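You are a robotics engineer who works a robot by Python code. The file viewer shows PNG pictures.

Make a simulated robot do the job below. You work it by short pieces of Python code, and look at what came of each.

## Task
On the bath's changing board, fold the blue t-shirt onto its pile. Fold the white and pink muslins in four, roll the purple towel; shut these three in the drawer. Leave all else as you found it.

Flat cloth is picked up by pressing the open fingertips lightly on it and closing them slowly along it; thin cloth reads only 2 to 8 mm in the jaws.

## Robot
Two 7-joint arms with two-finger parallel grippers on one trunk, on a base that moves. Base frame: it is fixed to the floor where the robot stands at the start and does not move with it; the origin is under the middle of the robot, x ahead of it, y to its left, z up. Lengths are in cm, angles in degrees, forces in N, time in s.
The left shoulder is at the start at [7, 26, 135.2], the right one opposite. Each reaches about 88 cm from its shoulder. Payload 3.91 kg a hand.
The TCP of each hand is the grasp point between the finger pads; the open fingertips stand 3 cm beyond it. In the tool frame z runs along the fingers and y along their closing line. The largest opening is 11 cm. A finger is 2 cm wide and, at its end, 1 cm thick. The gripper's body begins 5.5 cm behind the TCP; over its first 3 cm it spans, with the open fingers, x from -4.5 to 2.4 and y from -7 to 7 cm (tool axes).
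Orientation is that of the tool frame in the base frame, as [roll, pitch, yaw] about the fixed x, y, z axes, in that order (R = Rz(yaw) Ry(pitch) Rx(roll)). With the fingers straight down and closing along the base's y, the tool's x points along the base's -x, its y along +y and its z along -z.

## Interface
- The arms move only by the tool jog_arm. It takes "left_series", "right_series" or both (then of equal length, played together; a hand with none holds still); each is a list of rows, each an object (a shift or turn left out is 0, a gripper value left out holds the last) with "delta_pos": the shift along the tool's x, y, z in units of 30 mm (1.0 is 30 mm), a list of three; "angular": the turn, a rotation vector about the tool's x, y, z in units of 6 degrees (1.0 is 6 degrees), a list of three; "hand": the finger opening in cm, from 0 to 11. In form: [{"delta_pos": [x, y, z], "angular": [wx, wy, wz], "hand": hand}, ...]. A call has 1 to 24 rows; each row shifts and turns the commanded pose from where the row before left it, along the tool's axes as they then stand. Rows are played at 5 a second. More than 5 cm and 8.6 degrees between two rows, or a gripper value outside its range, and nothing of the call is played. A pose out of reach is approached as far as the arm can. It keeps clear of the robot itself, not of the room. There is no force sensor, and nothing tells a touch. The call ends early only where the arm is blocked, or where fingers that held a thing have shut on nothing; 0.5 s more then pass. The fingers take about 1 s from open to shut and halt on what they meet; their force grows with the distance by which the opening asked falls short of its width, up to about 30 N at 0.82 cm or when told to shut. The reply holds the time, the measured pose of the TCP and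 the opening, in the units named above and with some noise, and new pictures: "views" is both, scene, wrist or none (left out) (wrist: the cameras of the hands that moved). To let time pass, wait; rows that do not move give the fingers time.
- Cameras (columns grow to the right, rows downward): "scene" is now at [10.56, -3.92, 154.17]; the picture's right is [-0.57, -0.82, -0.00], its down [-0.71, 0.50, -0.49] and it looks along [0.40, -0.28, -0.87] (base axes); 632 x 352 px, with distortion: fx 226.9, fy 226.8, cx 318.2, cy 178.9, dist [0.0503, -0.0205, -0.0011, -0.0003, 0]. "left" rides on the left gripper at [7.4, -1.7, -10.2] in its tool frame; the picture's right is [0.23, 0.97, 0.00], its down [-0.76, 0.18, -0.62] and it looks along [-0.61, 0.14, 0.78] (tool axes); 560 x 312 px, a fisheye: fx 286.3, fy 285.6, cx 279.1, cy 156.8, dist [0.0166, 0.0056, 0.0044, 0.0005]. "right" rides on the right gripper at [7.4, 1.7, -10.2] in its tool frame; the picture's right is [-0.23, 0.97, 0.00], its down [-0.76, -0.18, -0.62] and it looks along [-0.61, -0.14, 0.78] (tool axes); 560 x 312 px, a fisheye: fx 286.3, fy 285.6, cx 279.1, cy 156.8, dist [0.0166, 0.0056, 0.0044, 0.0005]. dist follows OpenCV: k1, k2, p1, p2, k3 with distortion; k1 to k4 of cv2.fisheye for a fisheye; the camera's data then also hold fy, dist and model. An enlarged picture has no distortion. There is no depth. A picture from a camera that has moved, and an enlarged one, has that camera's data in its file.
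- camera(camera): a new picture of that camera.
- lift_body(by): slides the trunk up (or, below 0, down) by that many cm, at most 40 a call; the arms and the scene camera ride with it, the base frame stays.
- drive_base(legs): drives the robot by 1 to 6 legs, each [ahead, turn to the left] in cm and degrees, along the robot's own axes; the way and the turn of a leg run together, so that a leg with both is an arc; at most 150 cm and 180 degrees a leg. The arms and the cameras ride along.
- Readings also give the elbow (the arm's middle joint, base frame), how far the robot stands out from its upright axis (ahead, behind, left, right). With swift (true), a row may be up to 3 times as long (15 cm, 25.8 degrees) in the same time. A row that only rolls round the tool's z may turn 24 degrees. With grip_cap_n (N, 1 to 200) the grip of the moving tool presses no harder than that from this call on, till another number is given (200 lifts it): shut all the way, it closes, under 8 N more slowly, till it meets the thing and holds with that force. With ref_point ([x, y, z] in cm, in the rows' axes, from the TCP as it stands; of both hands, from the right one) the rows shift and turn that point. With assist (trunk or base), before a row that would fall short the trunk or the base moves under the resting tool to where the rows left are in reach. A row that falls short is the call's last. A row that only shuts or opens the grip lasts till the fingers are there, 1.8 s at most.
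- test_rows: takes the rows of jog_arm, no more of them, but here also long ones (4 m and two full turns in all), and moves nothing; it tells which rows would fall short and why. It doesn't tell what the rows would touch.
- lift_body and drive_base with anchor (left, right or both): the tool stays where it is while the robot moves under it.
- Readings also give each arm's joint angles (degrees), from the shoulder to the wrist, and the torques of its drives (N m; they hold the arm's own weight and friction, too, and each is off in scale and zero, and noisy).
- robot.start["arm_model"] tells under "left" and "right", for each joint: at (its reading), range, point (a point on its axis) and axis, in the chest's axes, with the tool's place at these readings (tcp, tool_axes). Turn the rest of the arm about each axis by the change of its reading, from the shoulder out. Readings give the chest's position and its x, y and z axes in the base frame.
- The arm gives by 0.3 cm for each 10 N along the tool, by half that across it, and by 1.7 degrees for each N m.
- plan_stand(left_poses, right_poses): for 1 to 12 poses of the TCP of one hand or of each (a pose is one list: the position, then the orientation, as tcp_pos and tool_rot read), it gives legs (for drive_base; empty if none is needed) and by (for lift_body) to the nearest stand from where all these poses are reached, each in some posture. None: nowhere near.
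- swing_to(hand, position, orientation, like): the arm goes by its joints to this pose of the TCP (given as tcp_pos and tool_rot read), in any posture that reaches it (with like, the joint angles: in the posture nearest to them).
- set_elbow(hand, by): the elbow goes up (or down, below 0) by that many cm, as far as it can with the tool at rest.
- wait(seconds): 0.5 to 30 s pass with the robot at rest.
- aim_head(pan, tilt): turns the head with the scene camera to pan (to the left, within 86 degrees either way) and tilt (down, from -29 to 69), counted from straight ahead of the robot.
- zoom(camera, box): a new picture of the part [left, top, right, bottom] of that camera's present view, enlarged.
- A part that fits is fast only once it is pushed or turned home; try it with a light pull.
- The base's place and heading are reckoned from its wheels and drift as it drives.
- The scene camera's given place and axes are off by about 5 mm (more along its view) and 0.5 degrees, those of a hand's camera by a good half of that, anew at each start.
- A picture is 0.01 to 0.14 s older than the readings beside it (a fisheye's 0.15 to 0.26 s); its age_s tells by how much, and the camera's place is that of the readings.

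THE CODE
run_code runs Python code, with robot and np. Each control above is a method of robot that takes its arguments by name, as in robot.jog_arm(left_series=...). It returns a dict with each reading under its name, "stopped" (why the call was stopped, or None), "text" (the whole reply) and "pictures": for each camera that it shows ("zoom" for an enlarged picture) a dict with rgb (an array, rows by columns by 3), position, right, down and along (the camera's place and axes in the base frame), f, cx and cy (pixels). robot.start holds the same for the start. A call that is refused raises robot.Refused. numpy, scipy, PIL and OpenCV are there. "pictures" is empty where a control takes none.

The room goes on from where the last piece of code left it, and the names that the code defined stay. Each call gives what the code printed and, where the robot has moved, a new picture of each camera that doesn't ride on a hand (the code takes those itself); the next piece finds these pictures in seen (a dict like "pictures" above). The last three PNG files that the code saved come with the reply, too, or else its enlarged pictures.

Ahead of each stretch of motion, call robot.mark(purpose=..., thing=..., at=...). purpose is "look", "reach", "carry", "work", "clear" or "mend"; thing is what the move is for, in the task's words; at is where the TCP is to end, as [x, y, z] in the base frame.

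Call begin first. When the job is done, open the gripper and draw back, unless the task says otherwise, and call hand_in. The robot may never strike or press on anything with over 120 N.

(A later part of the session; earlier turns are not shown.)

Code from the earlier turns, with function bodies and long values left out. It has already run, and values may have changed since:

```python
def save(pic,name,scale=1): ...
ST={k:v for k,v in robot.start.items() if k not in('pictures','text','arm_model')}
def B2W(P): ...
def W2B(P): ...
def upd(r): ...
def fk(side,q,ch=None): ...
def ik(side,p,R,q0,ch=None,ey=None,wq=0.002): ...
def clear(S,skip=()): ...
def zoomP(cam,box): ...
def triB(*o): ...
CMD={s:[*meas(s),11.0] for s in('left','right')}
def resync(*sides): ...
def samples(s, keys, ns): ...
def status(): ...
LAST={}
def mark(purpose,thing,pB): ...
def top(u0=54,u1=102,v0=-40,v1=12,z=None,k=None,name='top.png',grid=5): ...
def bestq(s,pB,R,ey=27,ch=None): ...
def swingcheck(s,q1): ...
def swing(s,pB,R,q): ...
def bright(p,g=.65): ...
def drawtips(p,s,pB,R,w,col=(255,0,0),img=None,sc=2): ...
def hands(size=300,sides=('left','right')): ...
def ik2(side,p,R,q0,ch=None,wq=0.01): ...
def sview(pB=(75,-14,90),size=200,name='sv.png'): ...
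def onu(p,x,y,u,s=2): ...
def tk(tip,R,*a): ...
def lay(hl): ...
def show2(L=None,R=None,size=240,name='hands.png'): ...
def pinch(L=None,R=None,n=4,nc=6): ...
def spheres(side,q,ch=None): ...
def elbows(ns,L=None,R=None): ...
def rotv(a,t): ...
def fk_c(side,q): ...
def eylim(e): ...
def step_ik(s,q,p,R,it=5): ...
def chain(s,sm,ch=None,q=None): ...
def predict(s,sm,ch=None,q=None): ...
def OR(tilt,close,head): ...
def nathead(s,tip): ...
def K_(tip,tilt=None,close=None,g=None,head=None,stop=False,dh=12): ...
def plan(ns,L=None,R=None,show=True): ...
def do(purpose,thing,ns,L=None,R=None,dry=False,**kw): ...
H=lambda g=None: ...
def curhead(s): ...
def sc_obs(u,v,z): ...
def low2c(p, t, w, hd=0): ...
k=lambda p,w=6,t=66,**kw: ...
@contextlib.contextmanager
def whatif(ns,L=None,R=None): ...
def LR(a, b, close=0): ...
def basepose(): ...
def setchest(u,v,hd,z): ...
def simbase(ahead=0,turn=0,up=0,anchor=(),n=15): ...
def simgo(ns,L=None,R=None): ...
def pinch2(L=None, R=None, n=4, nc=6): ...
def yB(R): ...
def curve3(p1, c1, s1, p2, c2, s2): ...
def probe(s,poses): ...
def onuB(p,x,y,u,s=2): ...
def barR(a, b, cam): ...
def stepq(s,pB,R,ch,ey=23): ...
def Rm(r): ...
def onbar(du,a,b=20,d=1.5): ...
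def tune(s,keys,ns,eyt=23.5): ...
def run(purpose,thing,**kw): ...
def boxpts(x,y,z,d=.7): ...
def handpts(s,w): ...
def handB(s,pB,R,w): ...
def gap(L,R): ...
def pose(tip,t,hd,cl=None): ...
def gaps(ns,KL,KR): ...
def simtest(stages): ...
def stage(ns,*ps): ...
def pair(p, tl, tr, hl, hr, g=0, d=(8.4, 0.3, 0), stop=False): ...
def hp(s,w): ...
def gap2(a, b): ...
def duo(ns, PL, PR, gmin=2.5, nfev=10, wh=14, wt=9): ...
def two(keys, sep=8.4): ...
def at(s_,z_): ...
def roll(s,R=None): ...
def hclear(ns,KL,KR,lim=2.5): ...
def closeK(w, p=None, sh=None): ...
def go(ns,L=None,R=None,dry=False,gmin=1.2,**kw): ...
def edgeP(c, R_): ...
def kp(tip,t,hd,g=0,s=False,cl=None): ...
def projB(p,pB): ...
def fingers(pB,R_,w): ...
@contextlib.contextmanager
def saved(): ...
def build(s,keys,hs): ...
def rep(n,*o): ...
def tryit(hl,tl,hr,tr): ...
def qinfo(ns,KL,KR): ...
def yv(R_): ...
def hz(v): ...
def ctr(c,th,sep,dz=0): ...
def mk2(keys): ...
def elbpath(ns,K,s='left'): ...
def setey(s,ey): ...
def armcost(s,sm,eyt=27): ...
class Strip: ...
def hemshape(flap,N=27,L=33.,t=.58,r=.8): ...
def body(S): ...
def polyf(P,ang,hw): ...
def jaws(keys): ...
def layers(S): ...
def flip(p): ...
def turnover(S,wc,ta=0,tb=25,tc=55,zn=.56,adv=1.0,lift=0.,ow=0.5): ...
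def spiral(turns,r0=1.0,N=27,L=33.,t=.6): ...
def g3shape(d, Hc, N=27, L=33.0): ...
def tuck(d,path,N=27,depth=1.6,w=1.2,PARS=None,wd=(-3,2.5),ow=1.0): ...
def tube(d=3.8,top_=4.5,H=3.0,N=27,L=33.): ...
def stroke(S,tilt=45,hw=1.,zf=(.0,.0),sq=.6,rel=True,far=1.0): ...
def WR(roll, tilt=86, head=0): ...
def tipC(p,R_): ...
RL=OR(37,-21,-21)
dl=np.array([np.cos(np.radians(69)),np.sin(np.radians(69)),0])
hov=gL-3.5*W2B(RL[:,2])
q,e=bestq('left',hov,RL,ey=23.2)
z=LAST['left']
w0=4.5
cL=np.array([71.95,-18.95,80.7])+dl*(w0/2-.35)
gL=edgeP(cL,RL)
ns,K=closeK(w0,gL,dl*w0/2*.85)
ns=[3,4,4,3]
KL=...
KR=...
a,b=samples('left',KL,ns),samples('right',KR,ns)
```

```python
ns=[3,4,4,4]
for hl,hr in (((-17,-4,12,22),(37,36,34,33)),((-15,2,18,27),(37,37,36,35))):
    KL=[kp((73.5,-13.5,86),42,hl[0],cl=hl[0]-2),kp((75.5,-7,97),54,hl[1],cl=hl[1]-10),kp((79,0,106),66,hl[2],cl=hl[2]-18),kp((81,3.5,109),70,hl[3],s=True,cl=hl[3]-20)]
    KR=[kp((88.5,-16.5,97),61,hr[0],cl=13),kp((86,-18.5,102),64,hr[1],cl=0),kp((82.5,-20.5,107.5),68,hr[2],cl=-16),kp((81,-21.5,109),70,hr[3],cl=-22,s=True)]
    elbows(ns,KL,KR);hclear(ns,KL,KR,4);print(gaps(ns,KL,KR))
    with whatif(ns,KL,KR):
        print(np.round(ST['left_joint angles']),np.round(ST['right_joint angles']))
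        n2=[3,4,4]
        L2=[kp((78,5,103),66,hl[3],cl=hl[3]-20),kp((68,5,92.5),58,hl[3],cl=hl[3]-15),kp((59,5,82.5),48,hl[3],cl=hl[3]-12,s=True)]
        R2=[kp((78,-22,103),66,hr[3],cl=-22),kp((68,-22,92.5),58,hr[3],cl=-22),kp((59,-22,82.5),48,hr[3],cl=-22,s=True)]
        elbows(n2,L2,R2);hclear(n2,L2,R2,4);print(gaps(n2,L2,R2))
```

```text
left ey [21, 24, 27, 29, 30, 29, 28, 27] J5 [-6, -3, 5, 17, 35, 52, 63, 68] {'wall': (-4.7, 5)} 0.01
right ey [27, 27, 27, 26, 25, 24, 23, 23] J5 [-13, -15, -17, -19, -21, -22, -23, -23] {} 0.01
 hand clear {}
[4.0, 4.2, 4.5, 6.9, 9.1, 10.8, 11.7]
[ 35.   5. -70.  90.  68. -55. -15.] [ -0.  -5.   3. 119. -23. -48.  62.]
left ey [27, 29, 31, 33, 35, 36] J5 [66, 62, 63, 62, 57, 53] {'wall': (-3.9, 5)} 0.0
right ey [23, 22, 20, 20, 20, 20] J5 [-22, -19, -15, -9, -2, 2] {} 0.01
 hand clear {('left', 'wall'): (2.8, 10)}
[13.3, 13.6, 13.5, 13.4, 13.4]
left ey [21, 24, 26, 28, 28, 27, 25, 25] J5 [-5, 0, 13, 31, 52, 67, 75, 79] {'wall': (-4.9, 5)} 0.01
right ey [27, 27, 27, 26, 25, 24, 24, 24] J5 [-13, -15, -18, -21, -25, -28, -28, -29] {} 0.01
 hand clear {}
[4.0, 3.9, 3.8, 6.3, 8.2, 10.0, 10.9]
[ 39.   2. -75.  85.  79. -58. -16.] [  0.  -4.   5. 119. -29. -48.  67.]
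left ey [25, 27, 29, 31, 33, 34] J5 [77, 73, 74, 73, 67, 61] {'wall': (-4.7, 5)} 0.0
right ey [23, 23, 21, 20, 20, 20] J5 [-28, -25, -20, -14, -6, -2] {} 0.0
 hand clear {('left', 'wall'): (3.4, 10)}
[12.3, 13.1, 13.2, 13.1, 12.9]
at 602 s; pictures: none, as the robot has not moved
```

```python
ns=[3,4,4,4];n2=[3,4,4]
def liftlay(hl,hr,vl=3.5,vl2=5,dcl=(2,8,14,16)):
    KL=[kp((73.5,-13.5,86),42,hl[0],cl=hl[0]-dcl[0]),kp((75.5,-7,97),54,hl[1],cl=hl[1]-dcl[1]),kp((79,0,106),66,hl[2],cl=hl[2]-dcl[2]),kp((81,vl,109),70,hl[3],s=True,cl=hl[3]-dcl[3])]
    KR=[kp((88.5,-16.5,97),61,hr[0],cl=13),kp((86,-18.5,102),64,hr[1],cl=0),kp((82.5,-20.5,107.5),68,hr[2],cl=-16),kp((81,-21.5,109),70,hr[3],cl=-22,s=True)]
    L2=[kp((78,vl2,103),66,hl[4],cl=hl[4]-15),kp((68,vl2,92.5),58,hl[5],cl=hl[5]-12),kp((59,vl2,82.5),48,hl[6],cl=hl[6]-10,s=True)]
    R2=[kp((78,-22,103),66,hr[4],cl=-22),kp((68,-22,92.5),58,hr[5],cl=-22),kp((59,-22,82.5),48,hr[6],cl=-22,s=True)]
    return KL,KR,L2,R2
for turn in (-12,-18):
  with saved():
    simbase(0,turn,0,('left','right'))
    KL,KR,L2,R2=liftlay((-19,-8,6,16,20,22,24),(37,37,38,39,41,45,48))
    elbows(ns,KL,KR);hclear(ns,KL,KR,4);print(gaps(ns,KL,KR))
    with whatif(ns,KL,KR):
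        print(np.round(ST['left_joint angles']),np.round(ST['right_joint angles']))
        elbows(n2,L2,R2);hclear(n2,L2,R2,4);print(gaps(n2,L2,R2))
```

```text
base [ 20.4 -23.5   6.7 142.8] ikerr 0.01 {'left': [16, 5, -46, 72, -4, -45, 24], 'right': [23, -6, -18, 67, -13, -30, 23]} {('left', 'wall'): (1.4, 5), ('left', 'board'): (1.2, 17)}
left ey [28, 31, 34, 36, 37, 36, 34, 33] J5 [-3, -1, 5, 17, 34, 48, 59, 65] {'wall': (-4.1, 5)} 0.0
right ey [21, 22, 21, 21, 20, 20, 20, 20] J5 [-13, -14, -17, -20, -26, -31, -36, -38] {} 0.0
 hand clear {('left', 'wall'): (3.8, 14)}
[4.1, 4.6, 5.1, 7.7, 10.8, 12.7, 14.1]
[ 22.  15. -51. 106.  65. -52. -21.] [  8. -10.   0. 108. -38. -47.  69.]
left ey [33, 33, 34, 35, 36, 36] J5 [65, 66, 67, 67, 63, 60] {'wall': (-3.3, 5)} 0.0
right ey [20, 20, 20, 20, 20, 20] J5 [-38, -38, -37, -34, -29, -25] {} 0.0
 hand clear {('left', 'wall'): (3.0, 10), ('right', 'board'): (3.8, 10)}
[15.4, 15.6, 15.5, 15.4, 15.1]
base [ 20.4 -23.5   0.7 142.8] ikerr 0.0 {'left': [13, 10, -43, 78, -2, -46, 26], 'right': [27, -11, -22, 58, -13, -27, 21]} {('left', 'wall'): (-0.2, 5), ('left', 'board'): (1.2, 16)}
left ey [31, 34, 37, 39, 39, 38, 36, 35] J5 [-1, 1, 9, 23, 40, 54, 64, 68] {'wall': (-4.6, 5)} 0.0
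right ey [18, 19, 19, 19, 20, 20, 20, 20] J5 [-13, -14, -17, -19, -23, -28, -32, -34] {} 0.0
 hand clear {('left', 'wall'): (3.8, 14)}
[4.1, 4.6, 5.1, 7.7, 10.8, 12.7, 14.1]
[ 17.  17. -45. 112.  68. -51. -27.] [ 11.  -9.  -9. 102. -34. -45.  69.]
left ey [35, 35, 35, 36, 37, 37] J5 [69, 69, 70, 69, 65, 62] {'wall': (-3.8, 5)} 0.0
right ey [20, 21, 21, 22, 22, 22] J5 [-34, -34, -33, -31, -26, -23] {} 0.0
 hand clear {('left', 'wall'): (3.0, 10), ('right', 'board'): (3.8, 10)}
[15.4, 15.6, 15.5, 15.4, 15.1]
at 602 s; pictures: none, as the robot has not moved
```

```python
for hd in (18.7,10,3):
  for hl in (8,16):
    with saved():
        setchest(20.4,-23.5,hd,142.8)
        p,R_=pose((81,4,109),70,hl,hl-16);q,e=bestq('left',p,R_,ey=23);CMD['left'][:2]=B2W(p),R_;ST['left_joint angles']=q.tolist()
        p2,R2_=pose((81,-21.5,109),70,32,-24);q2,e2=bestq('right',p2,R2_,ey=26);CMD['right'][:2]=B2W(p2),R2_;ST['right_joint angles']=q2.tolist()
        print('hd',hd,'hl',hl,q.round(),W2B(fk('left',q)[2][3]).round(),{k:v for k,v in clear(spheres('left',q)[:-2]).items() if v[0]<5},q2.round())
        KL,KR,L2,R2=liftlay((0,0,0,hl,hl+3,hl+6,hl+9),(0,0,0,32,34,38,42))
        elbows(n2,L2,R2);hclear(n2,L2,R2,4)
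```

```text
hd 18.7 hl 8 [ 16.  -2. -30. 100.  22. -45. -20.] [ 32.   5. 107.] {'wall': (2.8, 13)} [ -1.   0.  -4. 119. -14. -48.  63.]
left ey [23, 24, 24, 25, 26, 27] J5 [23, 25, 27, 28, 27, 27] {'wall': (2.3, 13)} 0.0
right ey [26, 27, 26, 25, 24, 23] J5 [-14, -14, -13, -11, -9, -8] {} 0.0
 hand clear {('left', 'wall'): (1.3, 2), ('right', 'board'): (3.9, 10)}
hd 18.7 hl 16 [ 20.  -2. -42.  96.  44. -45. -23.] [ 34.   5. 108.] {'wall': (3.5, 5)} [ -1.   0.  -4. 119. -14. -48.  63.]
left ey [23, 24, 24, 26, 27, 27] J5 [44, 45, 47, 47, 45, 43] {} 0.0
right ey [26, 27, 26, 25, 24, 23] J5 [-14, -14, -13, -11, -9, -8] {} 0.0
 hand clear {('left', 'wall'): (2.9, 2), ('right', 'board'): (3.9, 10)}
hd 10 hl 8 [  9.  -3. -17. 108.  21. -46. -27.] [ 32.   2. 106.] {'wall': (2.8, 13)} [  6.   1. -16. 113. -10. -47.  64.]
left ey [23, 23, 23, 24, 24, 24] J5 [22, 23, 24, 24, 23, 22] {'wall': (2.3, 13)} 0.0
right ey [26, 27, 27, 27, 27, 26] J5 [-10, -11, -10, -8, -6, -5] {} 0.0
 hand clear {('left', 'wall'): (1.3, 2), ('right', 'board'): (3.9, 10)}
hd 10 hl 16 [ 13.  -2. -28. 105.  44. -44. -33.] [ 34.   2. 107.] {'wall': (4.3, 13)} [  6.   1. -16. 113. -10. -47.  64.]
left ey [23, 23, 24, 25, 25, 26] J5 [44, 45, 45, 44, 42, 40] {} 0.0
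right ey [26, 27, 27, 27, 27, 26] J5 [-10, -11, -10, -8, -6, -5] {} 0.0
 hand clear {('left', 'wall'): (2.9, 2), ('right', 'board'): (3.9, 10)}
hd 3 hl 8 [  4.  -4.  -7. 114.  19. -47. -29.] [ 32.   0. 105.] {'wall': (2.8, 13)} [ 12.   2. -27. 107.  -8. -46.  67.]
left ey [23, 23, 22, 22, 22, 22] J5 [20, 21, 21, 21, 20, 19] {'wall': (2.3, 13)} 0.0
right ey [26, 27, 28, 29, 29, 28] J5 [-8, -9, -7, -5, -4, -2] {} 0.0
 hand clear {('left', 'wall'): (1.3, 2), ('right', 'board'): (3.9, 10)}
hd 3 hl 16 [  8.  -3. -18. 112.  43. -44. -38.] [ 34.   0. 106.] {'wall': (4.3, 13)} [ 12.   2. -27. 107.  -8. -46.  67.]
left ey [23, 23, 23, 24, 24, 24] J5 [43, 43, 42, 41, 39, 37] {} 0.0
right ey [26, 27, 28, 29, 29, 28] J5 [-8, -9, -7, -5, -4, -2] {} 0.0
 hand clear {('left', 'wall'): (2.9, 2), ('right', 'board'): (3.9, 10)}
at 602 s; pictures: none, as the robot has not moved
```

```python
ns=[3,4,3]
KL=[kp((73.5,-14.5,83.5),39,-21),kp((73.5,-13.5,88),45,-19),kp((73.5,-12.5,90),48,-18,s=True)]
KR=[kp((88,-17,99),62,37,cl=8),kp((84,-20,106),67,36,cl=-12),kp((81.5,-21.5,109),70,35,cl=-22,s=True)]
elbows(ns,KL,KR);print(gaps(ns,KL,KR))
a,b=samples('left',KL,ns),samples('right',KR,ns);print([round(float(np.linalg.norm(x[0]+2.2*x[1][:,2]-y[0]-2.2*y[1][:,2])),1) for x,y in zip(a,b)])
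with whatif(ns,KL,KR):
    pH,RH=pose((81.5,3.5,109),70,15,0);q,e=bestq('left',pH,RH,ey=22.7);swingcheck('left',q);q0=np.array(ST['left_joint angles'])
    tr=CMD['right'][0]+2.2*CMD['right'][1][:,2]
    for t in np.linspace(0,1,7):
        p,R_=fk('left',q0+(q-q0)*t)[:2];print(W2B(p+3*R_[:,2]).round(1),round(float(np.linalg.norm(p+2.2*R_[:,2]-tr)),1),round(gap2((p,R_,.5),tuple(CMD['right'])),1))
```

```text
left ey [21, 22, 24, 25, 26] J5 [-7, -8, -7, -5, -3] {'wall': (3.4, 7)} 0.0
right ey [27, 27, 26, 25, 24] J5 [-14, -17, -21, -26, -29] {} 0.01
[4.9, 6.0, 7.8, 8.4, 9.1]
[21.1, 21.2, 21.3, 21.3, 21.4, 21.5, 21.7, 21.9, 22.2, 22.3]
left q [ 20.  -2. -42.  96.  42. -45. -21.] elb [ 34.   5. 108.] {'wall': (1.4, 16, np.float64(1.0))} path [[71.0, -12.0, 93.0], [74.0, -10.0, 97.0], [77.0, -7.0, 101.0], [78.0, -4.0, 105.0], [79.0, -1.0, 108.0], [79.0, 3.0, 111.0]]
[ 73.5 -12.5  90.7] 22.3 8.0
[ 76.3 -10.5  94.3] 19.6 8.0
[78.6 -8.1 97.9] 18.2 7.7
[ 80.2  -5.4 101.3] 18.4 8.0
[ 81.2  -2.5 104.5] 20.0 8.0
[ 81.6   0.5 107.4] 22.4 8.0
[ 81.5   3.5 109.8] 25.2 8.0
at 602 s; pictures: none, as the robot has not moved
```

```python
mark('work','purple towel',pH)
go(ns,L=KL,R=KR,quiet=True)
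print(ST['left_width'])
if ST['left_width']>.15:
    q,e=bestq('left',pH,RH,ey=22.7);swingcheck('left',q);swing('left',pH,RH,q)
sview((81,-9,97),170);hands(310)
```

```text
L [ 71.43 -11.76  92.57] err [ 0.05  0.05 -0.11] 0.2 w 0.62 q [17, 4, -49, 84, -3, -45, 20] elb [ 31.   8. 107.] {}
R [ 79.17 -23.14 110.46] err [-0.02 -0.02 -0.03] 0.1 w 0.25 q [1, -3, 5, 118, -29, -48, 68] elb [ 38. -43. 105.] {}
  t 604.6 chest [ 20.44 -23.44 142.75]
0.62
left q [ 20.  -2. -42.  96.  42. -45. -21.] elb [ 34.   5. 108.] {'wall': (1.4, 16, np.float64(1.0))} path [[71.0, -12.0, 92.0], [74.0, -9.0, 97.0], [77.0, -7.0, 101.0], [78.0, -4.0, 105.0], [79.0, -0.0, 108.0], [79.0, 3.0, 111.0]]
L [ 78.77   2.74 110.83] err [-0.   -0.03 -0.01] 0.2 w 0.44 q [21, -1, -44, 96, 43, -46, -19] elb [ 34.   6. 108.] {'wall': (2.7, 5)}
R [ 79.19 -23.15 110.42] err [ 0.   -0.03 -0.07] 0.1 w 0.25 q [1, -3, 5, 118, -29, -47, 68] elb [ 38. -43. 105.] {}
  t 606.5 chest [ 20.42 -23.47 142.81]
at 610 s; pictures: scene, sv.png, hands.png
```

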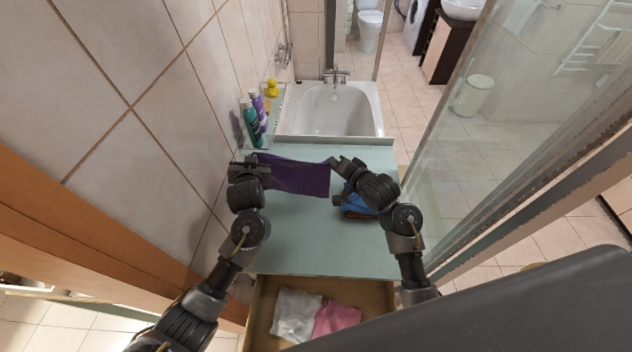

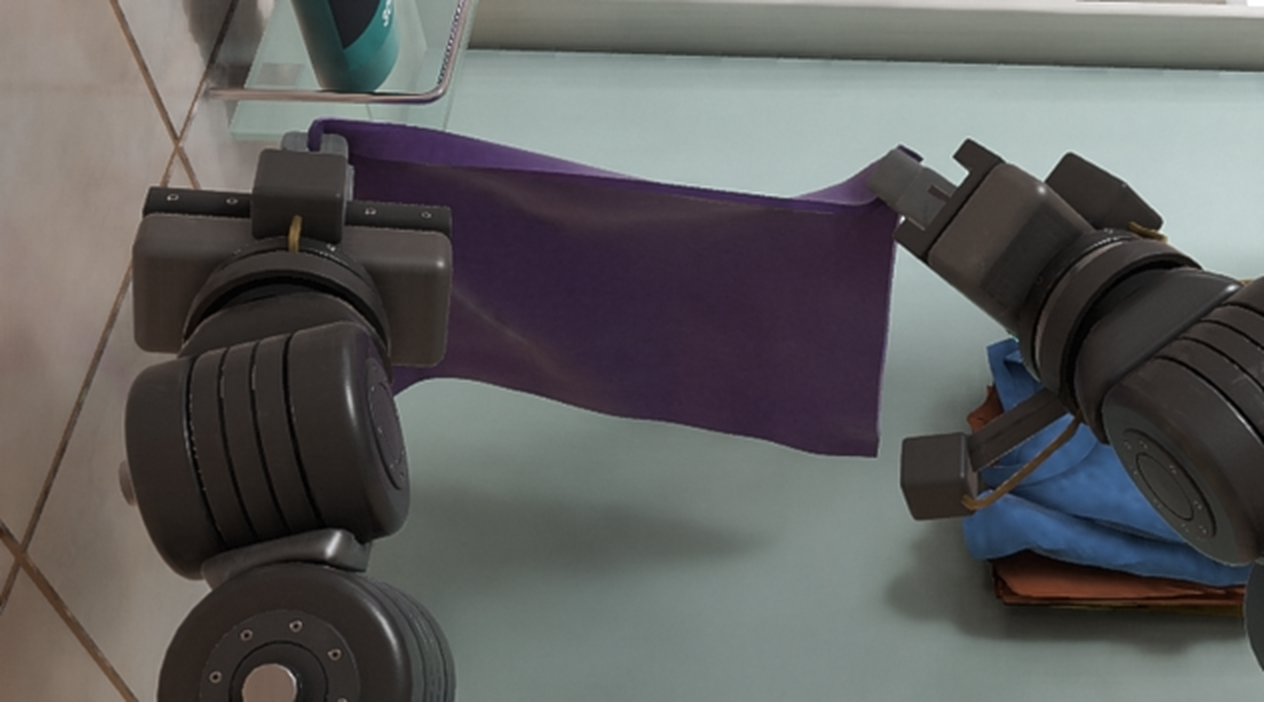

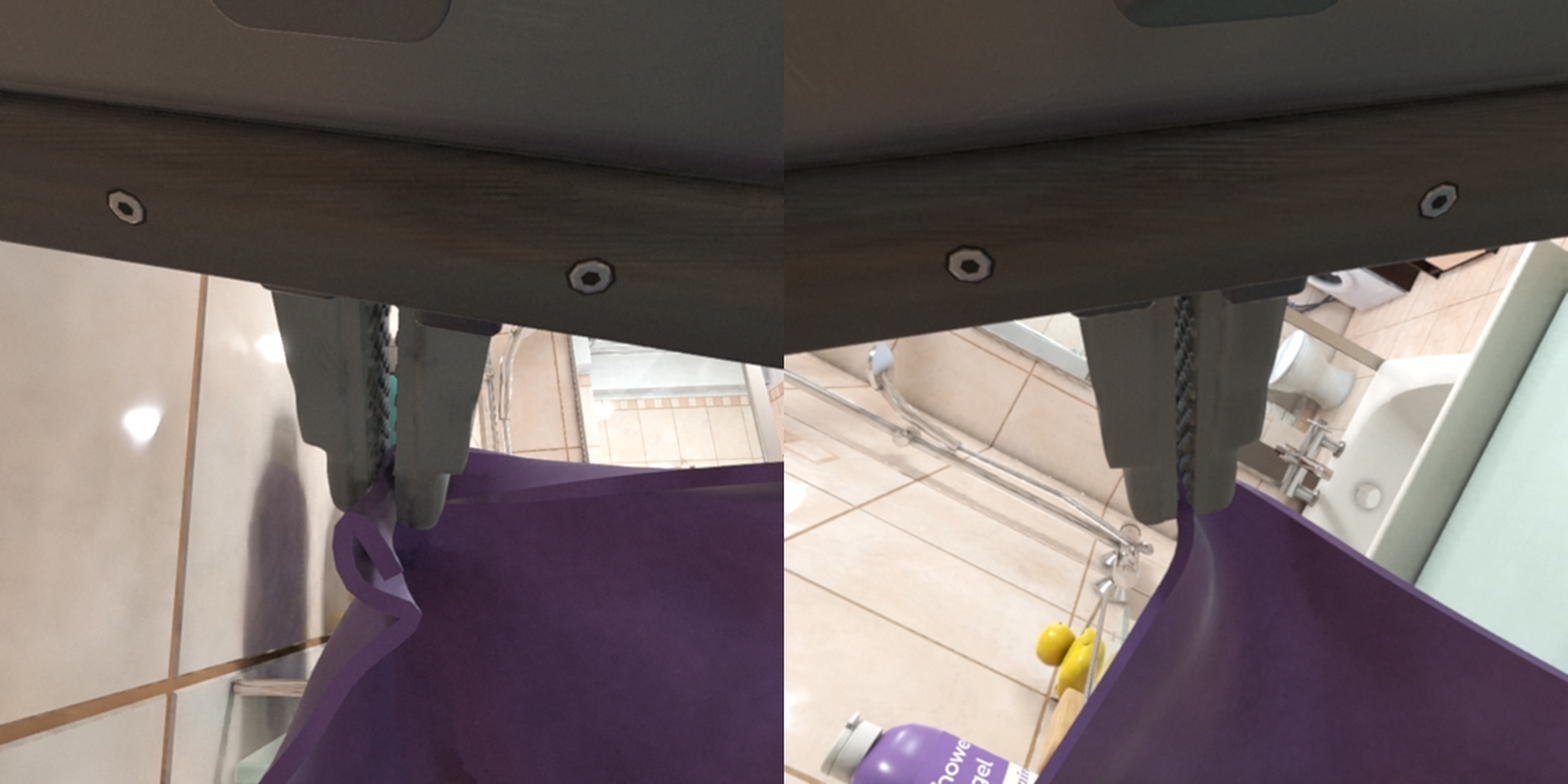

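```python
zl=flip(zoomP('left',[0,0,560,312]));zr=flip(zoomP('right',[0,0,560,312]));LAST['left'],LAST['right']=zl,zr
save(np.hstack([bright(zl,.7),bright(zr,.7)]),'hands.png',1.4)
print(ST['left_width'],ST['right_width'])
```

```text
0.44 0.25
at 611 s; pictures: hands.png
```

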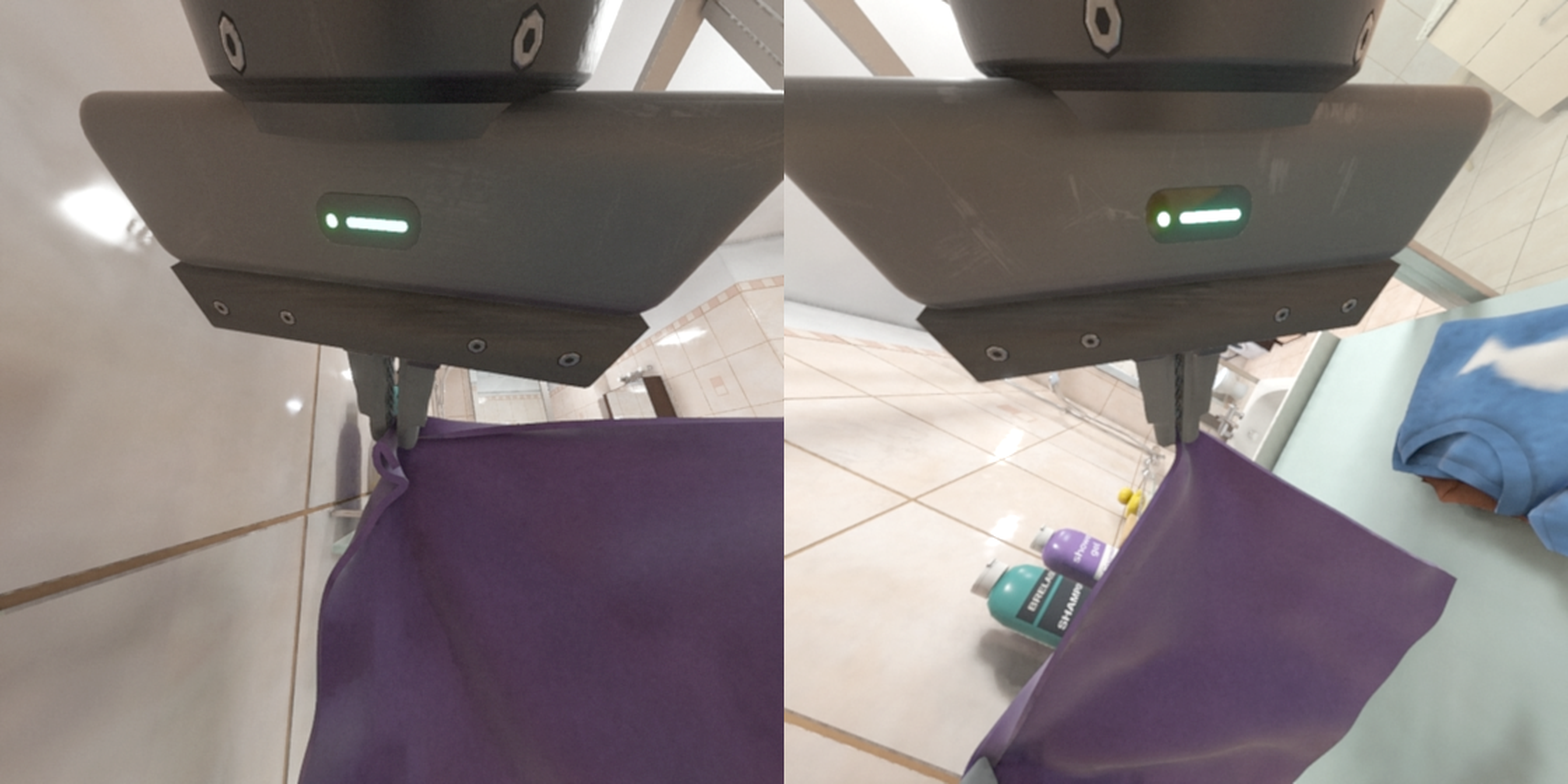

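```python
zs=LAST['sv'];zr=LAST['right']
print('C1',triB((zr,1456-784,578,1.4),(zs,878,456,2)))
for u_ in (81,83): print(u_,[onuB(zs,x,y,u_,2).round(1).tolist() for x,y in ((878,456),(640,418),(450,379),(395,397),(900,215),(600,178))])
```

```text
C1 (array([ 79.96, -21.42,  89.94]), array([0.1, 0.1]))
81 [[81.0, -21.4, 88.5], [81.0, -9.1, 91.2], [81.0, 0.3, 94.1], [81.0, 3.5, 92.3], [81.0, -21.9, 107.7], [81.0, -9.0, 109.4]]
83 [[83.0, -21.4, 85.4], [83.0, -8.6, 88.2], [83.0, 1.2, 91.2], [83.0, 4.5, 89.4], [83.0, -22.0, 105.4], [83.0, -8.5, 107.2]]
at 611 s; pictures: none, as the robot has not moved
```

```python
n2=[3,2,3,4]
L2=[kp((81.5,3.5,101.5),65,16,cl=1),kp((77.5,3.5,96.5),62,17,cl=3),kp((69,3.5,89.5),55,19,cl=7),kp((59.7,3.5,81.3),46,21,cl=12,s=True)]
R2=[kp((81.5,-21.7,101.5),65,35,cl=-22),kp((77.5,-21.7,96.5),62,36,cl=-22),kp((69,-21.7,89.5),55,39,cl=-20),kp((59.7,-21.7,81.3),46,43,cl=-16,s=True)]
elbows(n2,L2,R2);hclear(n2,L2,R2,4);print(gaps(n2,L2,R2));qinfo(n2,L2,R2)
go(n2,L=L2,R=R2,dry=True)
```

```text
left ey [23, 23, 24, 25, 26, 27] J5 [42, 38, 39, 41, 41, 39] {'wall': (3.0, 5)} 0.0
right ey [24, 24, 23, 22, 21, 20] J5 [-27, -24, -22, -20, -18, -15] {} 0.0
 hand clear {('left', 'wall'): (3.7, 0), ('left', 'board'): (3.9, 11), ('right', 'board'): (3.0, 11)}
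[13.5, 13.3, 13.1, 13.0, 12.9, 12.8]
   left J6 [-45, -41, -39, -39, -38, -38] J4 [93, 86, 86, 89, 90, 89]
   right J6 [-46, -42, -39, -37, -35, -33] J4 [116, 109, 107, 106, 104, 100]
rows 12 max step 3.9 cm 3.3 deg
  left q [-6, 5, -42, 89, 39, -37, -1] ikerr 0.00 dq 4 maxJ5 42 elb [ 17.   4. 105.] {'wall': (3.0, 5)}
  right q [-24, -9, -2, 99, -14, -33, 42] ikerr 0.00 dq 4 maxJ5 27 elb [ 22. -44. 107.] {}
  test: every row is in reach
at 611 s; pictures: scene
```

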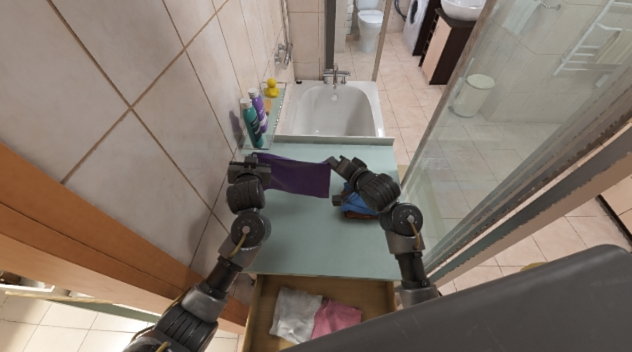

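```python
R2=[kp((81.5,-21.7,101.5),65,37,cl=-21),kp((77.5,-21.7,96.5),62,40,cl=-19),kp((69,-21.7,89.5),55,46,cl=-14),kp((59.7,-21.7,81.3),46,53,cl=-8,s=True)]
elbows(n2,L2,R2);hclear(n2,L2,R2,4)
mark('work','purple towel',R2[-1][0])
go(n2,L=L2,R=R2,quiet=True)
top(52,90,-32,12,z=80.2);hands(260)
```

```text
left ey [23, 23, 24, 25, 26, 27] J5 [42, 38, 39, 41, 41, 39] {'wall': (3.0, 5)} 0.0
right ey [24, 25, 25, 25, 24, 24] J5 [-28, -28, -28, -29, -28, -26] {} 0.0
 hand clear {('left', 'wall'): (3.7, 0), ('left', 'board'): (3.9, 11), ('right', 'board'): (2.9, 11)}
L [57.6   2.62 83.95] err [-0.09 -0.1  -0.07] 0.3 w 0.44 q [-6, 5, -41, 89, 39, -37, -2] elb [ 17.   4. 105.] {}
R [ 58.34 -23.38  83.61] err [-0.06  0.04 -0.09] 0.2 w 0.25 q [-22, -2, -2, 98, -25, -34, 50] elb [ 24. -48. 106.] {}
  t 614.0 chest [ 20.44 -23.47 142.79]
at 614 s; pictures: scene, top.png, hands.png
```

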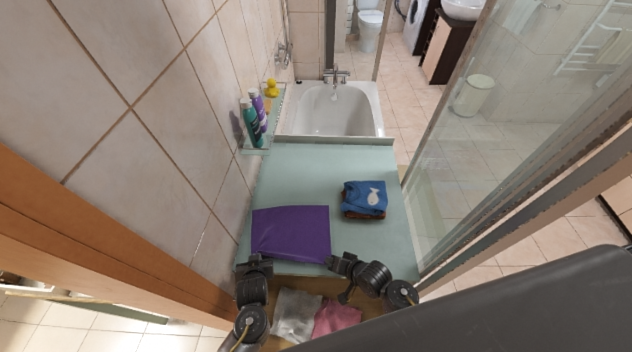

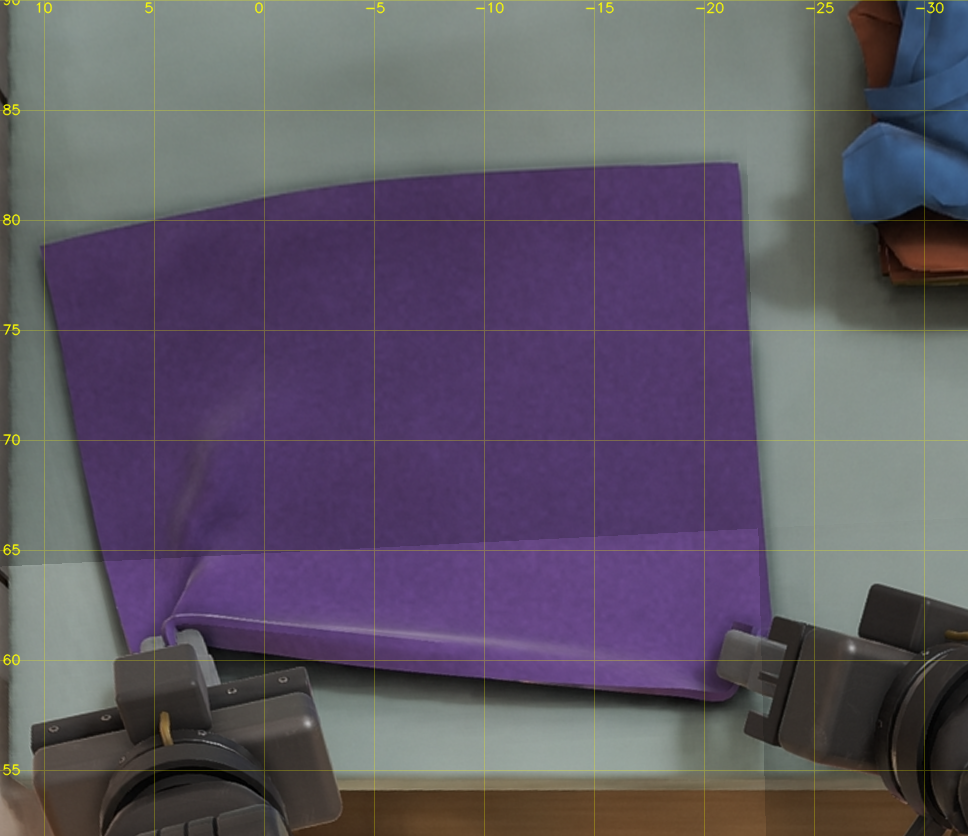

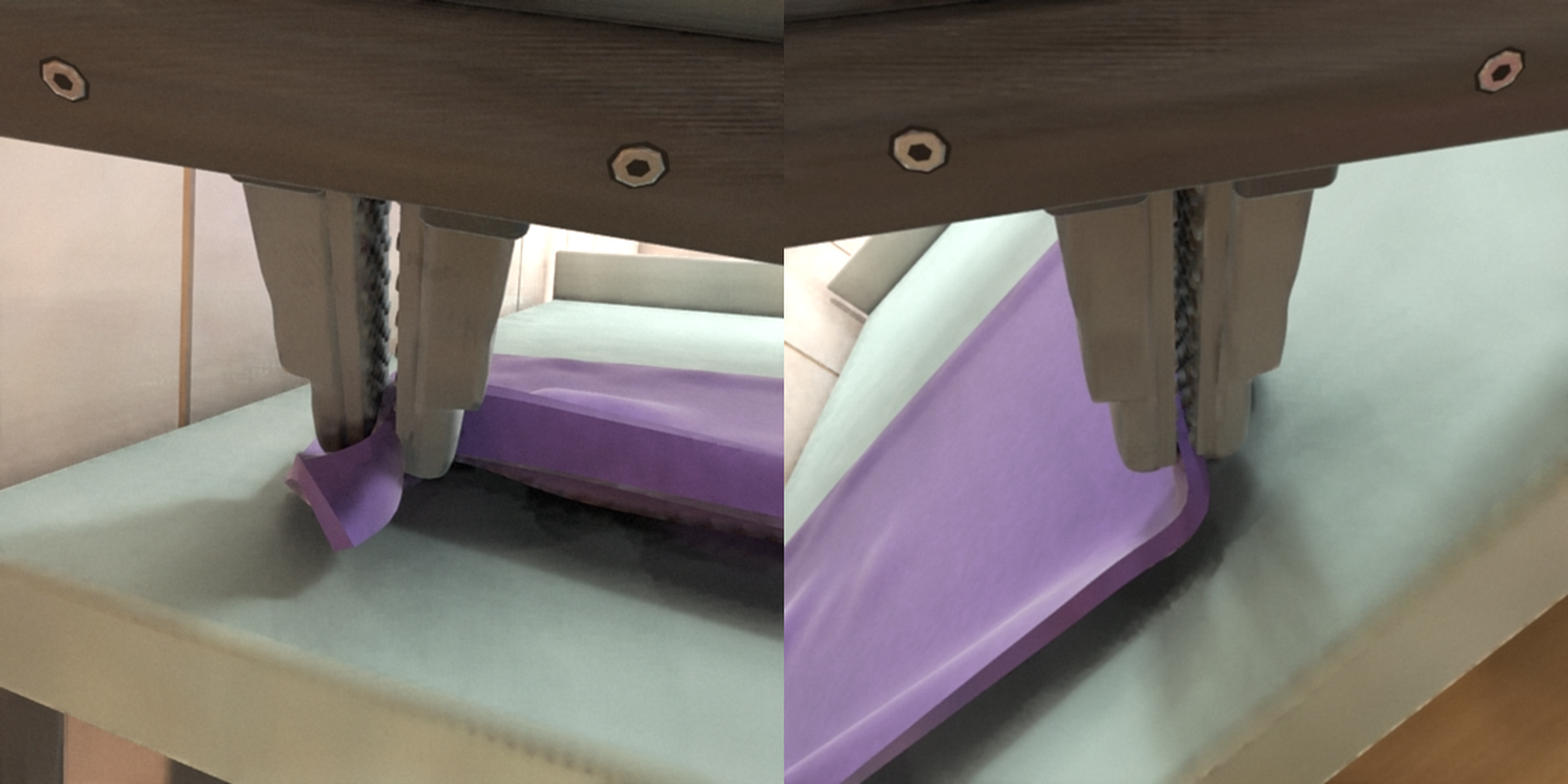

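```python
def armgap(qL,qR,ch=None):
    A,B_=spheres('left',qL,ch)[:-2],spheres('right',qR,ch)[:-2];D=np.linalg.norm(A[:,None,:3]-B_[None,:,:3],axis=-1)-A[:,None,3]-B_[None,:,3];i,j=np.unravel_index(D.argmin(),D.shape);return round(float(D.min()),1),int(i),int(j)
def ikq(s,pB,R_,j7,ey=24):
    best=None
    for q0 in([0,2,-10,100,0,-70,j7],[0,0,-50,70,30,0,j7],[20,2,-30,70,0,-50,j7]):
        q,e=ik(s,B2W(pB),R_,np.array(q0,float),None,ey=ey,wq=0.003);sc=e*20+abs(q[4])/40+abs(q[6]-j7)/100
        if best is None or sc<best[0]: best=(sc,q,e)
    return best[1],best[2]
for zc in (136,131):
  with saved():
    setchest(20.4,-23.5,18.7,zc)
    QL=[]
    for ro in (-170,-90):
        R_=WR(ro,86,0);p=tipC((62.5,-19,82.3),R_);q,e=ikq('left',p,R_,ro,23.5);QL.append((p,R_,q));print(zc,'L',ro,q.round(),round(e,2),W2B(fk('left',q)[2][3]).round())
    for name,t,hd,cl,j7 in (('upright',15,25,4,30),('flip',35,17,184,-150),('flip25',25,22,184,-150),('cross',35,70,80,0)):
        for tip in ((71,-20.5,80),(71,-16,85.5)):
            p,R_=pose(tip,t,hd,cl);q,e=ikq('right',p,R_,j7,25)
            print('   ',name,q.round(),round(e,2),W2B(fk('right',q)[2][3]).round(),[(round(gap2((B2W(a[0]),a[1],2),(B2W(p),R_,1)),1),armgap(a[2],q)) for a in QL])
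```

```text
136 L -170 [  -3.   -8.  -65.   60.   49.   17. -156.] 0.02 [21. -4. 99.]
136 L -90 [ -3.  -8. -65.  60.  49.  17. -76.] 0.02 [21. -4. 99.]
    upright [  7.   1. -23.  94.   6. -86.  32.] 0.0 [ 42. -43.  99.] [(np.float64(5.4), (7.3, 15, 15)), (np.float64(3.5), (4.6, 13, 15))]
    upright [ 13.  -0. -29.  97.   5. -95.  39.] 0.0 [ 45. -41. 100.] [(np.float64(7.9), (8.4, 15, 15)), (np.float64(7.1), (8.7, 13, 15))]
    flip [   0.    3.  -36.   98.   41.  -62. -171.] 0.01 [ 38. -45.  98.] [(np.float64(1.6), (5.0, 15, 9)), (np.float64(1.1), (4.3, 13, 9))]
    flip [  16.    8.  -61.   99.   67.  -76. -171.] 0.02 [ 48. -44. 100.] [(np.float64(6.6), (4.9, 15, 9)), (np.float64(5.2), (6.4, 13, 9))]
    flip25 [   3.    2.  -31.   97.   32.  -75. -167.] 0.0 [ 40. -44.  98.] [(np.float64(3.2), (7.2, 15, 9)), (np.float64(2.7), (6.1, 13, 9))]
    flip25 [  15.    6.  -49.  100.   46.  -86. -161.] 0.01 [ 47. -44. 100.] [(np.float64(7.9), (8.0, 15, 9)), (np.float64(6.7), (8.8, 13, 9))]
    cross [  6.  -1.  11.  90. -68. -60.  -2.] 0.0 [ 42. -43.  99.] [(np.float64(3.8), (9.5, 13, 13)), (np.float64(4.1), (8.6, 13, 13))]
    cross [ 12.  -1.   3.  95. -80. -64.  19.] 0.01 [ 45. -42. 100.] [(np.float64(6.6), (12.0, 15, 13)), (np.float64(6.0), (10.0, 13, 13))]
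131 L -170 [  -4.   -4.  -68.   76.   50.    8. -164.] 0.01 [19. -2. 93.]
131 L -90 [ -4.  -4. -68.  76.  50.   8. -84.] 0.01 [19. -2. 93.]
    upright [  8.   1. -22. 102.  -0. -95.  37.] 0.0 [ 43. -43.  94.] [(np.float64(5.4), (7.3, 15, 15)), (np.float64(3.5), (4.6, 13, 15))]
    upright [  16.    0.  -31.  104.    8. -104.   38.] 0.0 [ 47. -40.  95.] [(np.float64(7.9), (8.4, 15, 15)), (np.float64(7.1), (8.8, 13, 15))]
    flip [  10.   12.  -54.  105.   60.  -74. -171.] 0.03 [ 45. -48.  94.] [(np.float64(1.6), (4.1, 15, 9)), (np.float64(1.1), (2.8, 13, 9))]
    flip [  41.   16.  -94.  106.   83.  -95. -155.] 0.03 [ 60. -45. 103.] [(np.float64(6.6), (4.7, 15, 9)), (np.float64(5.2), (4.8, 13, 9))]
    flip25 [  10.    8.  -43.  104.   49.  -85. -171.] 0.02 [ 45. -46.  94.] [(np.float64(3.2), (6.0, 15, 9)), (np.float64(2.7), (4.6, 13, 9))]
    flip25 [  13.    4.  -31.  109.  -13.  -96. -121.] 0.01 [ 46. -44.  95.] [(np.float64(7.9), (11.4, 15, 14)), (np.float64(6.7), (10.2, 13, 13))]
    cross [ 10.   5.   3.  98. -83. -57.  24.] 0.04 [ 46. -46.  94.] [(np.float64(3.8), (9.5, 13, 13)), (np.float64(4.1), (8.6, 13, 13))]
    cross [ 22.  15. -20. 104. -83. -52.  52.] 0.05 [ 54. -49.  98.] [(np.float64(6.6), (11.9, 15, 13)), (np.float64(6.0), (9.9, 13, 13))]
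at 614 s; pictures: none, as the robot has not moved
```

```python
ns=[2,2,3,4]
pr,Rr=W2B(CMD['right'][0]),CMD['right'][1];pl,Rl=W2B(CMD['left'][0]),CMD['left'][1];ar,al=W2B(Rr[:,2]),W2B(Rl[:,2])
pr1=pr+[-1.3,0,0]
KR=[(pr1,None,0,'s'),(pr1+[0,0,.3],None,2.4,'s'),(pr1-4.5*ar+[0,0,.3],None,3.2),kp((61,-25,91),38,42,4.4,cl=2,s=True)]
KL=[(pl,None,0,'s'),(pl,None,3,'s'),(pl-4*al+[0,0,.5],None,3.5),kp((52.5,-2,89),55,10,3.5,cl=5,s=True)]
elbows(ns,KL,KR);hclear(ns,KL,KR,3);print(gaps(ns,KL,KR))
mark('clear','purple towel',KR[-1][0])
go(ns,L=KL,R=KR,quiet=True)
top(52,90,-32,12,z=80.2)
```

```text
left ey [27, 27, 27, 28, 30, 32] J5 [38, 38, 39, 45, 46, 44] {} 0.0
right ey [24, 24, 24, 26, 25, 24] J5 [-25, -25, -25, -29, -26, -18] {} 0.01
 hand clear {('right', 'board'): (2.4, 3)}
[13.7, 13.7, 15.0, 14.6, 13.8]
L [50.08 -2.41 91.45] err [ 0.    0.01 -0.01] 0.3 w 3.5 q [-18, 12, -50, 110, 44, -30, -9] elb [  8.   6. 106.] {}
R [ 59.69 -26.27  93.79] err [ 0.06 -0.03  0.  ] 0.2 w 4.44 q [-23, -3, -5, 122, -18, -62, 38] elb [ 23. -48. 107.] {}
  t 616.7 chest [ 20.42 -23.47 142.79]
at 617 s; pictures: scene, top.png
```

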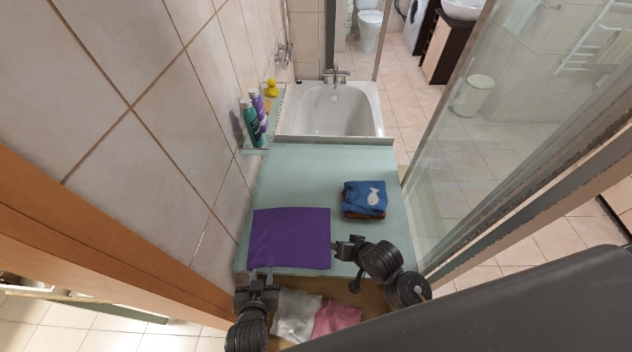

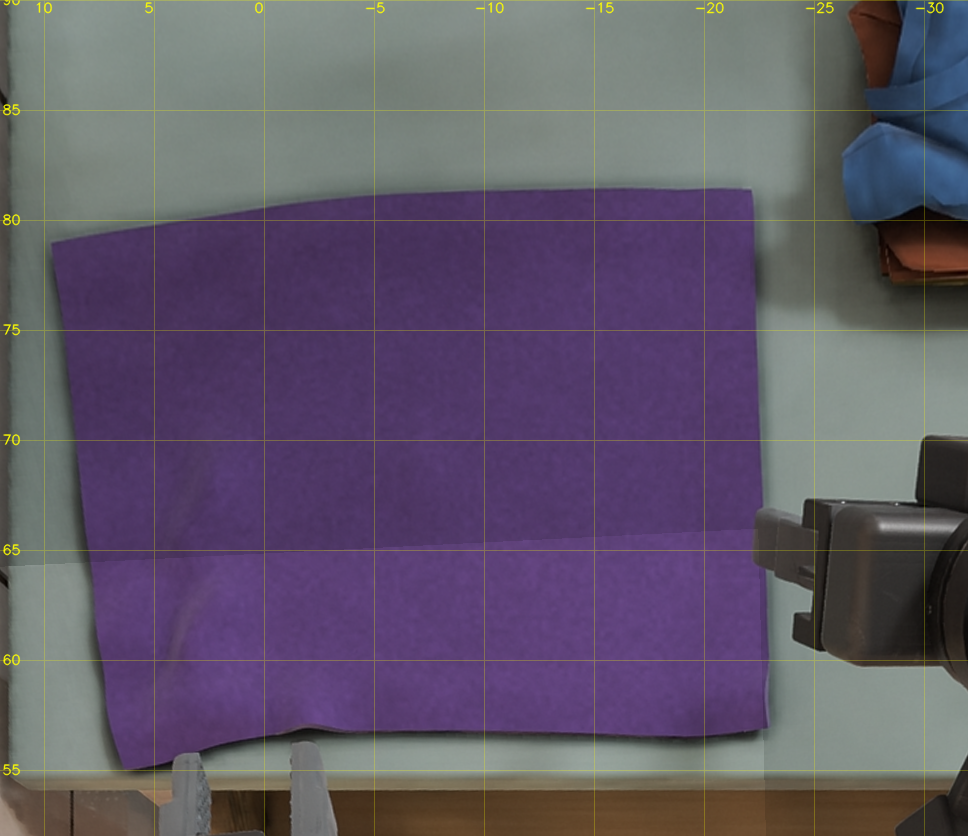

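```python
w0=4.6
def Rpinch(u,t=30,hd=15,cl=2):
    R_=OR(t,cl,hd);ve=-22.85+(u-56.9)*.031;c=np.array([u,ve+w0/2-.45,80.2]);g=edgeP(c,R_);f=fingers(g,R_,w0);g=g+[0,0,80.3-f[0][2]];return g,R_
gR,RR=Rpinch(71.5);print(gR,fingers(gR,RR,w0))
with saved():
    simbase(0,0,-5.5)
    ns=[4,3];KR=[(gR+[-4,-2,4.5],OR(33,2,24),w0),(gR+[-.8,-.2,1.6],RR,w0,'s')]
    elbows(ns,None,KR);qinfo(ns,None,KR)
    hovR=gR+[-1.5,-.4,2.6];q,e=bestq('right',hovR,RR,ey=25);swingcheck('right',q)
    ST['right_joint angles']=q.tolist();CMD['right'][:2]=B2W(hovR),RR
    n3=[2,3,4];K3=[(gR,RR,0),(gR+[0,2.5,3.5],RR,0),(gR+[0,7.5,5],OR(34,0,8),0)];elbows(n3,None,K3);qinfo(n3,None,K3)
    RI=WR(-180,87,0);pI=tipC((53,-14,84),RI);qI,e=ikq('left',pI,RI,-165,23.5);swingcheck('left',qI);q0=np.array(ST['left_joint angles'])
    print([(round(gap2((*fk('left',q0+(qI-q0)*t)[:2],3.5),(B2W(gR),RR,w0)),1),armgap(q0+(qI-q0)*t,q)[0]) for t in np.linspace(0,1,7)])
```

```text
[ 70.84 -20.93  83.08] [[71.35, -18.27, 80.3], [71.65, -22.83, 79.78]]
base [ 20.4 -23.5  18.7 137.3] ikerr 0 {} {('right', 'board'): (3.6, 17)}
right ey [23, 23, 23, 22] J5 [-7, 33, 49, 49] {} 0.01
   right J6 [-64, -67, -67, -66] J4 [120, 114, 104, 96]
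right q [  4.   2. -38.  99.  53. -70.   0.] elb [ 40. -44. 100.] {'board': (2.3, 17, np.float64(0.7)), 'pile': (3.6, 17, np.float64(1.0))} path [[60.0, -26.0, 88.0], [62.0, -24.0, 88.0], [65.0, -23.0, 87.0], [67.0, -22.0, 86.0], [68.0, -21.0, 86.0], [69.0, -21.0, 86.0]]
right ey [24, 23, 24, 22, 21] J5 [46, 44, 56, 65, 72] {} 0.0
   right J6 [-67, -66, -71, -71, -69] J4 [96, 93, 95, 90, 86]
left q [ -15.    4.  -62.   77.   47.   21. -171.] elb [ 11.   1. 100.] {'board': (1.9, 17, np.float64(0.8)), 'dfront': (3.2, 11, np.float64(1.0))} path [[50.0, -2.0, 86.0], [51.0, -4.0, 85.0], [51.0, -6.0, 84.0], [51.0, -9.0, 84.0], [51.0, -11.0, 84.0], [50.0, -14.0, 84.0]]
[(np.float64(8.0), 12.9), (np.float64(8.0), 13.0), (np.float64(8.0), 13.5), (np.float64(8.0), 11.3), (np.float64(7.6), 10.2), (np.float64(6.0), 10.7), (np.float64(5.4), 12.1)]
at 617 s; pictures: none, as the robot has not moved
```

```python
def Rpinch(u,t=30,hd=16,cl=8):
    R_=OR(t,cl,hd);ve=-22.85+(u-56.9)*.031;c=np.array([u,ve+w0/2-.45,80.2]);g=edgeP(c,R_);f=fingers(g,R_,w0);g=g+[0,0,80.38-f[0][2]];return g,R_
gR,RR=Rpinch(71);print(gR,fingers(gR,RR,w0))
mark('reach','purple towel',gR)
r=upd(robot.lift_body(by=-5.5));resync('left','right');status()
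hovR=gR+[-1.2,-.3,2.0];q,e=bestq('right',hovR,RR,ey=26);swingcheck('right',q)
swing('right',hovR,RR,q)
show2(R=(gR,RR,w0),size=240)
```

```text
[ 70.33 -20.88  83.26] [[70.64, -18.3, 80.38], [71.36, -22.83, 80.06]]
L [50.08 -2.43 86.01] err [0. 0. 0.] 0.0 w 3.5 q [-18, 12, -50, 110, 44, -30, -9] elb [  8.   6. 101.] {}
R [ 59.65 -26.27  88.28] err [0. 0. 0.] 0.0 w 4.44 q [-23, -3, -5, 122, -18, -62, 38] elb [ 23. -48. 101.] {}
  t 618.0 chest [ 20.39 -23.46 137.31]
right q [  3.   3. -39.  99.  49. -70.  -0.] elb [ 40. -45. 100.] {'board': (2.2, 17, np.float64(0.7)), 'pile': (3.2, 17, np.float64(1.0))} path [[60.0, -26.0, 88.0], [62.0, -24.0, 88.0], [64.0, -23.0, 87.0], [66.0, -22.0, 86.0], [68.0, -21.0, 86.0], [69.0, -21.0, 85.0]]
L [50.08 -2.43 85.98] err [ 0.    0.   -0.03] 0.0 w 3.5 q [-18, 12, -50, 110, 44, -30, -9] elb [  8.   6. 101.] {}
R [ 69.09 -21.21  85.3 ] err [-0.04 -0.02  0.04] 0.3 w 4.44 q [3, 4, -38, 99, 48, -70, 0] elb [ 40. -45. 100.] {}
  t 620.0 chest [ 20.38 -23.47 137.31]
at 620 s; pictures: scene, hands.png
```

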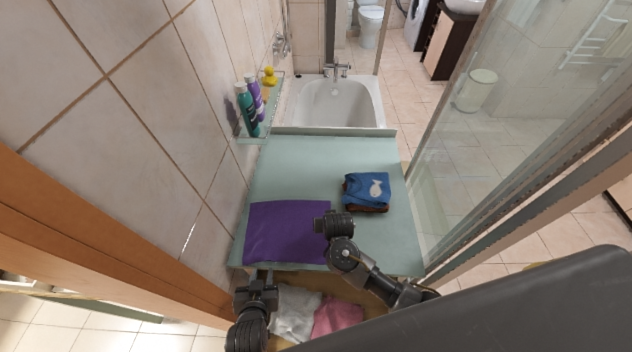

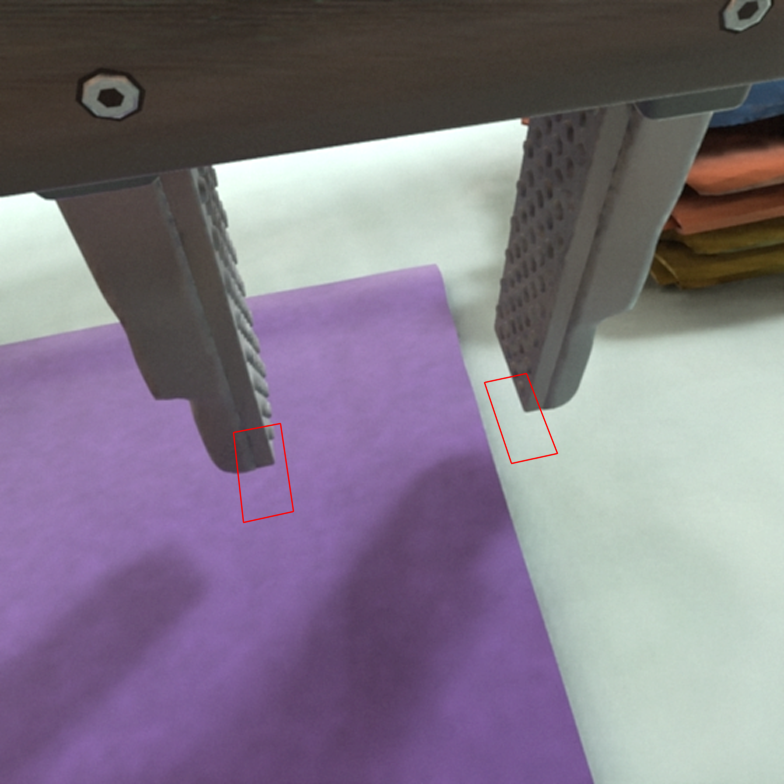

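```python
go([3],R=[(gR,RR,w0,'s')],quiet=True)
yh=W2B(RR[:,1]).copy();yh[2]*=.6
ns,K=closeK(w0,gR,yh*w0/2*.85)
go(ns,R=K,quiet=True)
hands(260,('right',))
```

```text
L [50.08 -2.41 85.98] err [ 0.01  0.01 -0.03] 0.0 w 3.5 q [-18, 12, -50, 110, 44, -30, -9] elb [  8.   6. 101.] {}
R [ 70.34 -20.89  83.29] err [ 0.01 -0.01  0.03] 0.2 w 4.44 q [2, 0, -32, 94, 39, -66, 3] elb [ 39. -43. 100.] {}
  t 621.0 chest [ 20.39 -23.45 137.31]
L [50.08 -2.42 85.98] err [ 0.01  0.   -0.03] 0.1 w 3.5 q [-18, 12, -50, 110, 44, -30, -9] elb [  8.   6. 101.] {}
R [ 70.02 -18.99  83.36] err [-0.01 -0.03  0.01] 0.3 w 0.55 q [4, -1, -35, 92, 43, -65, 3] elb [ 40. -42. 100.] {}
  t 622.5 chest [ 20.39 -23.47 137.31]
at 622 s; pictures: scene, hands.png
```

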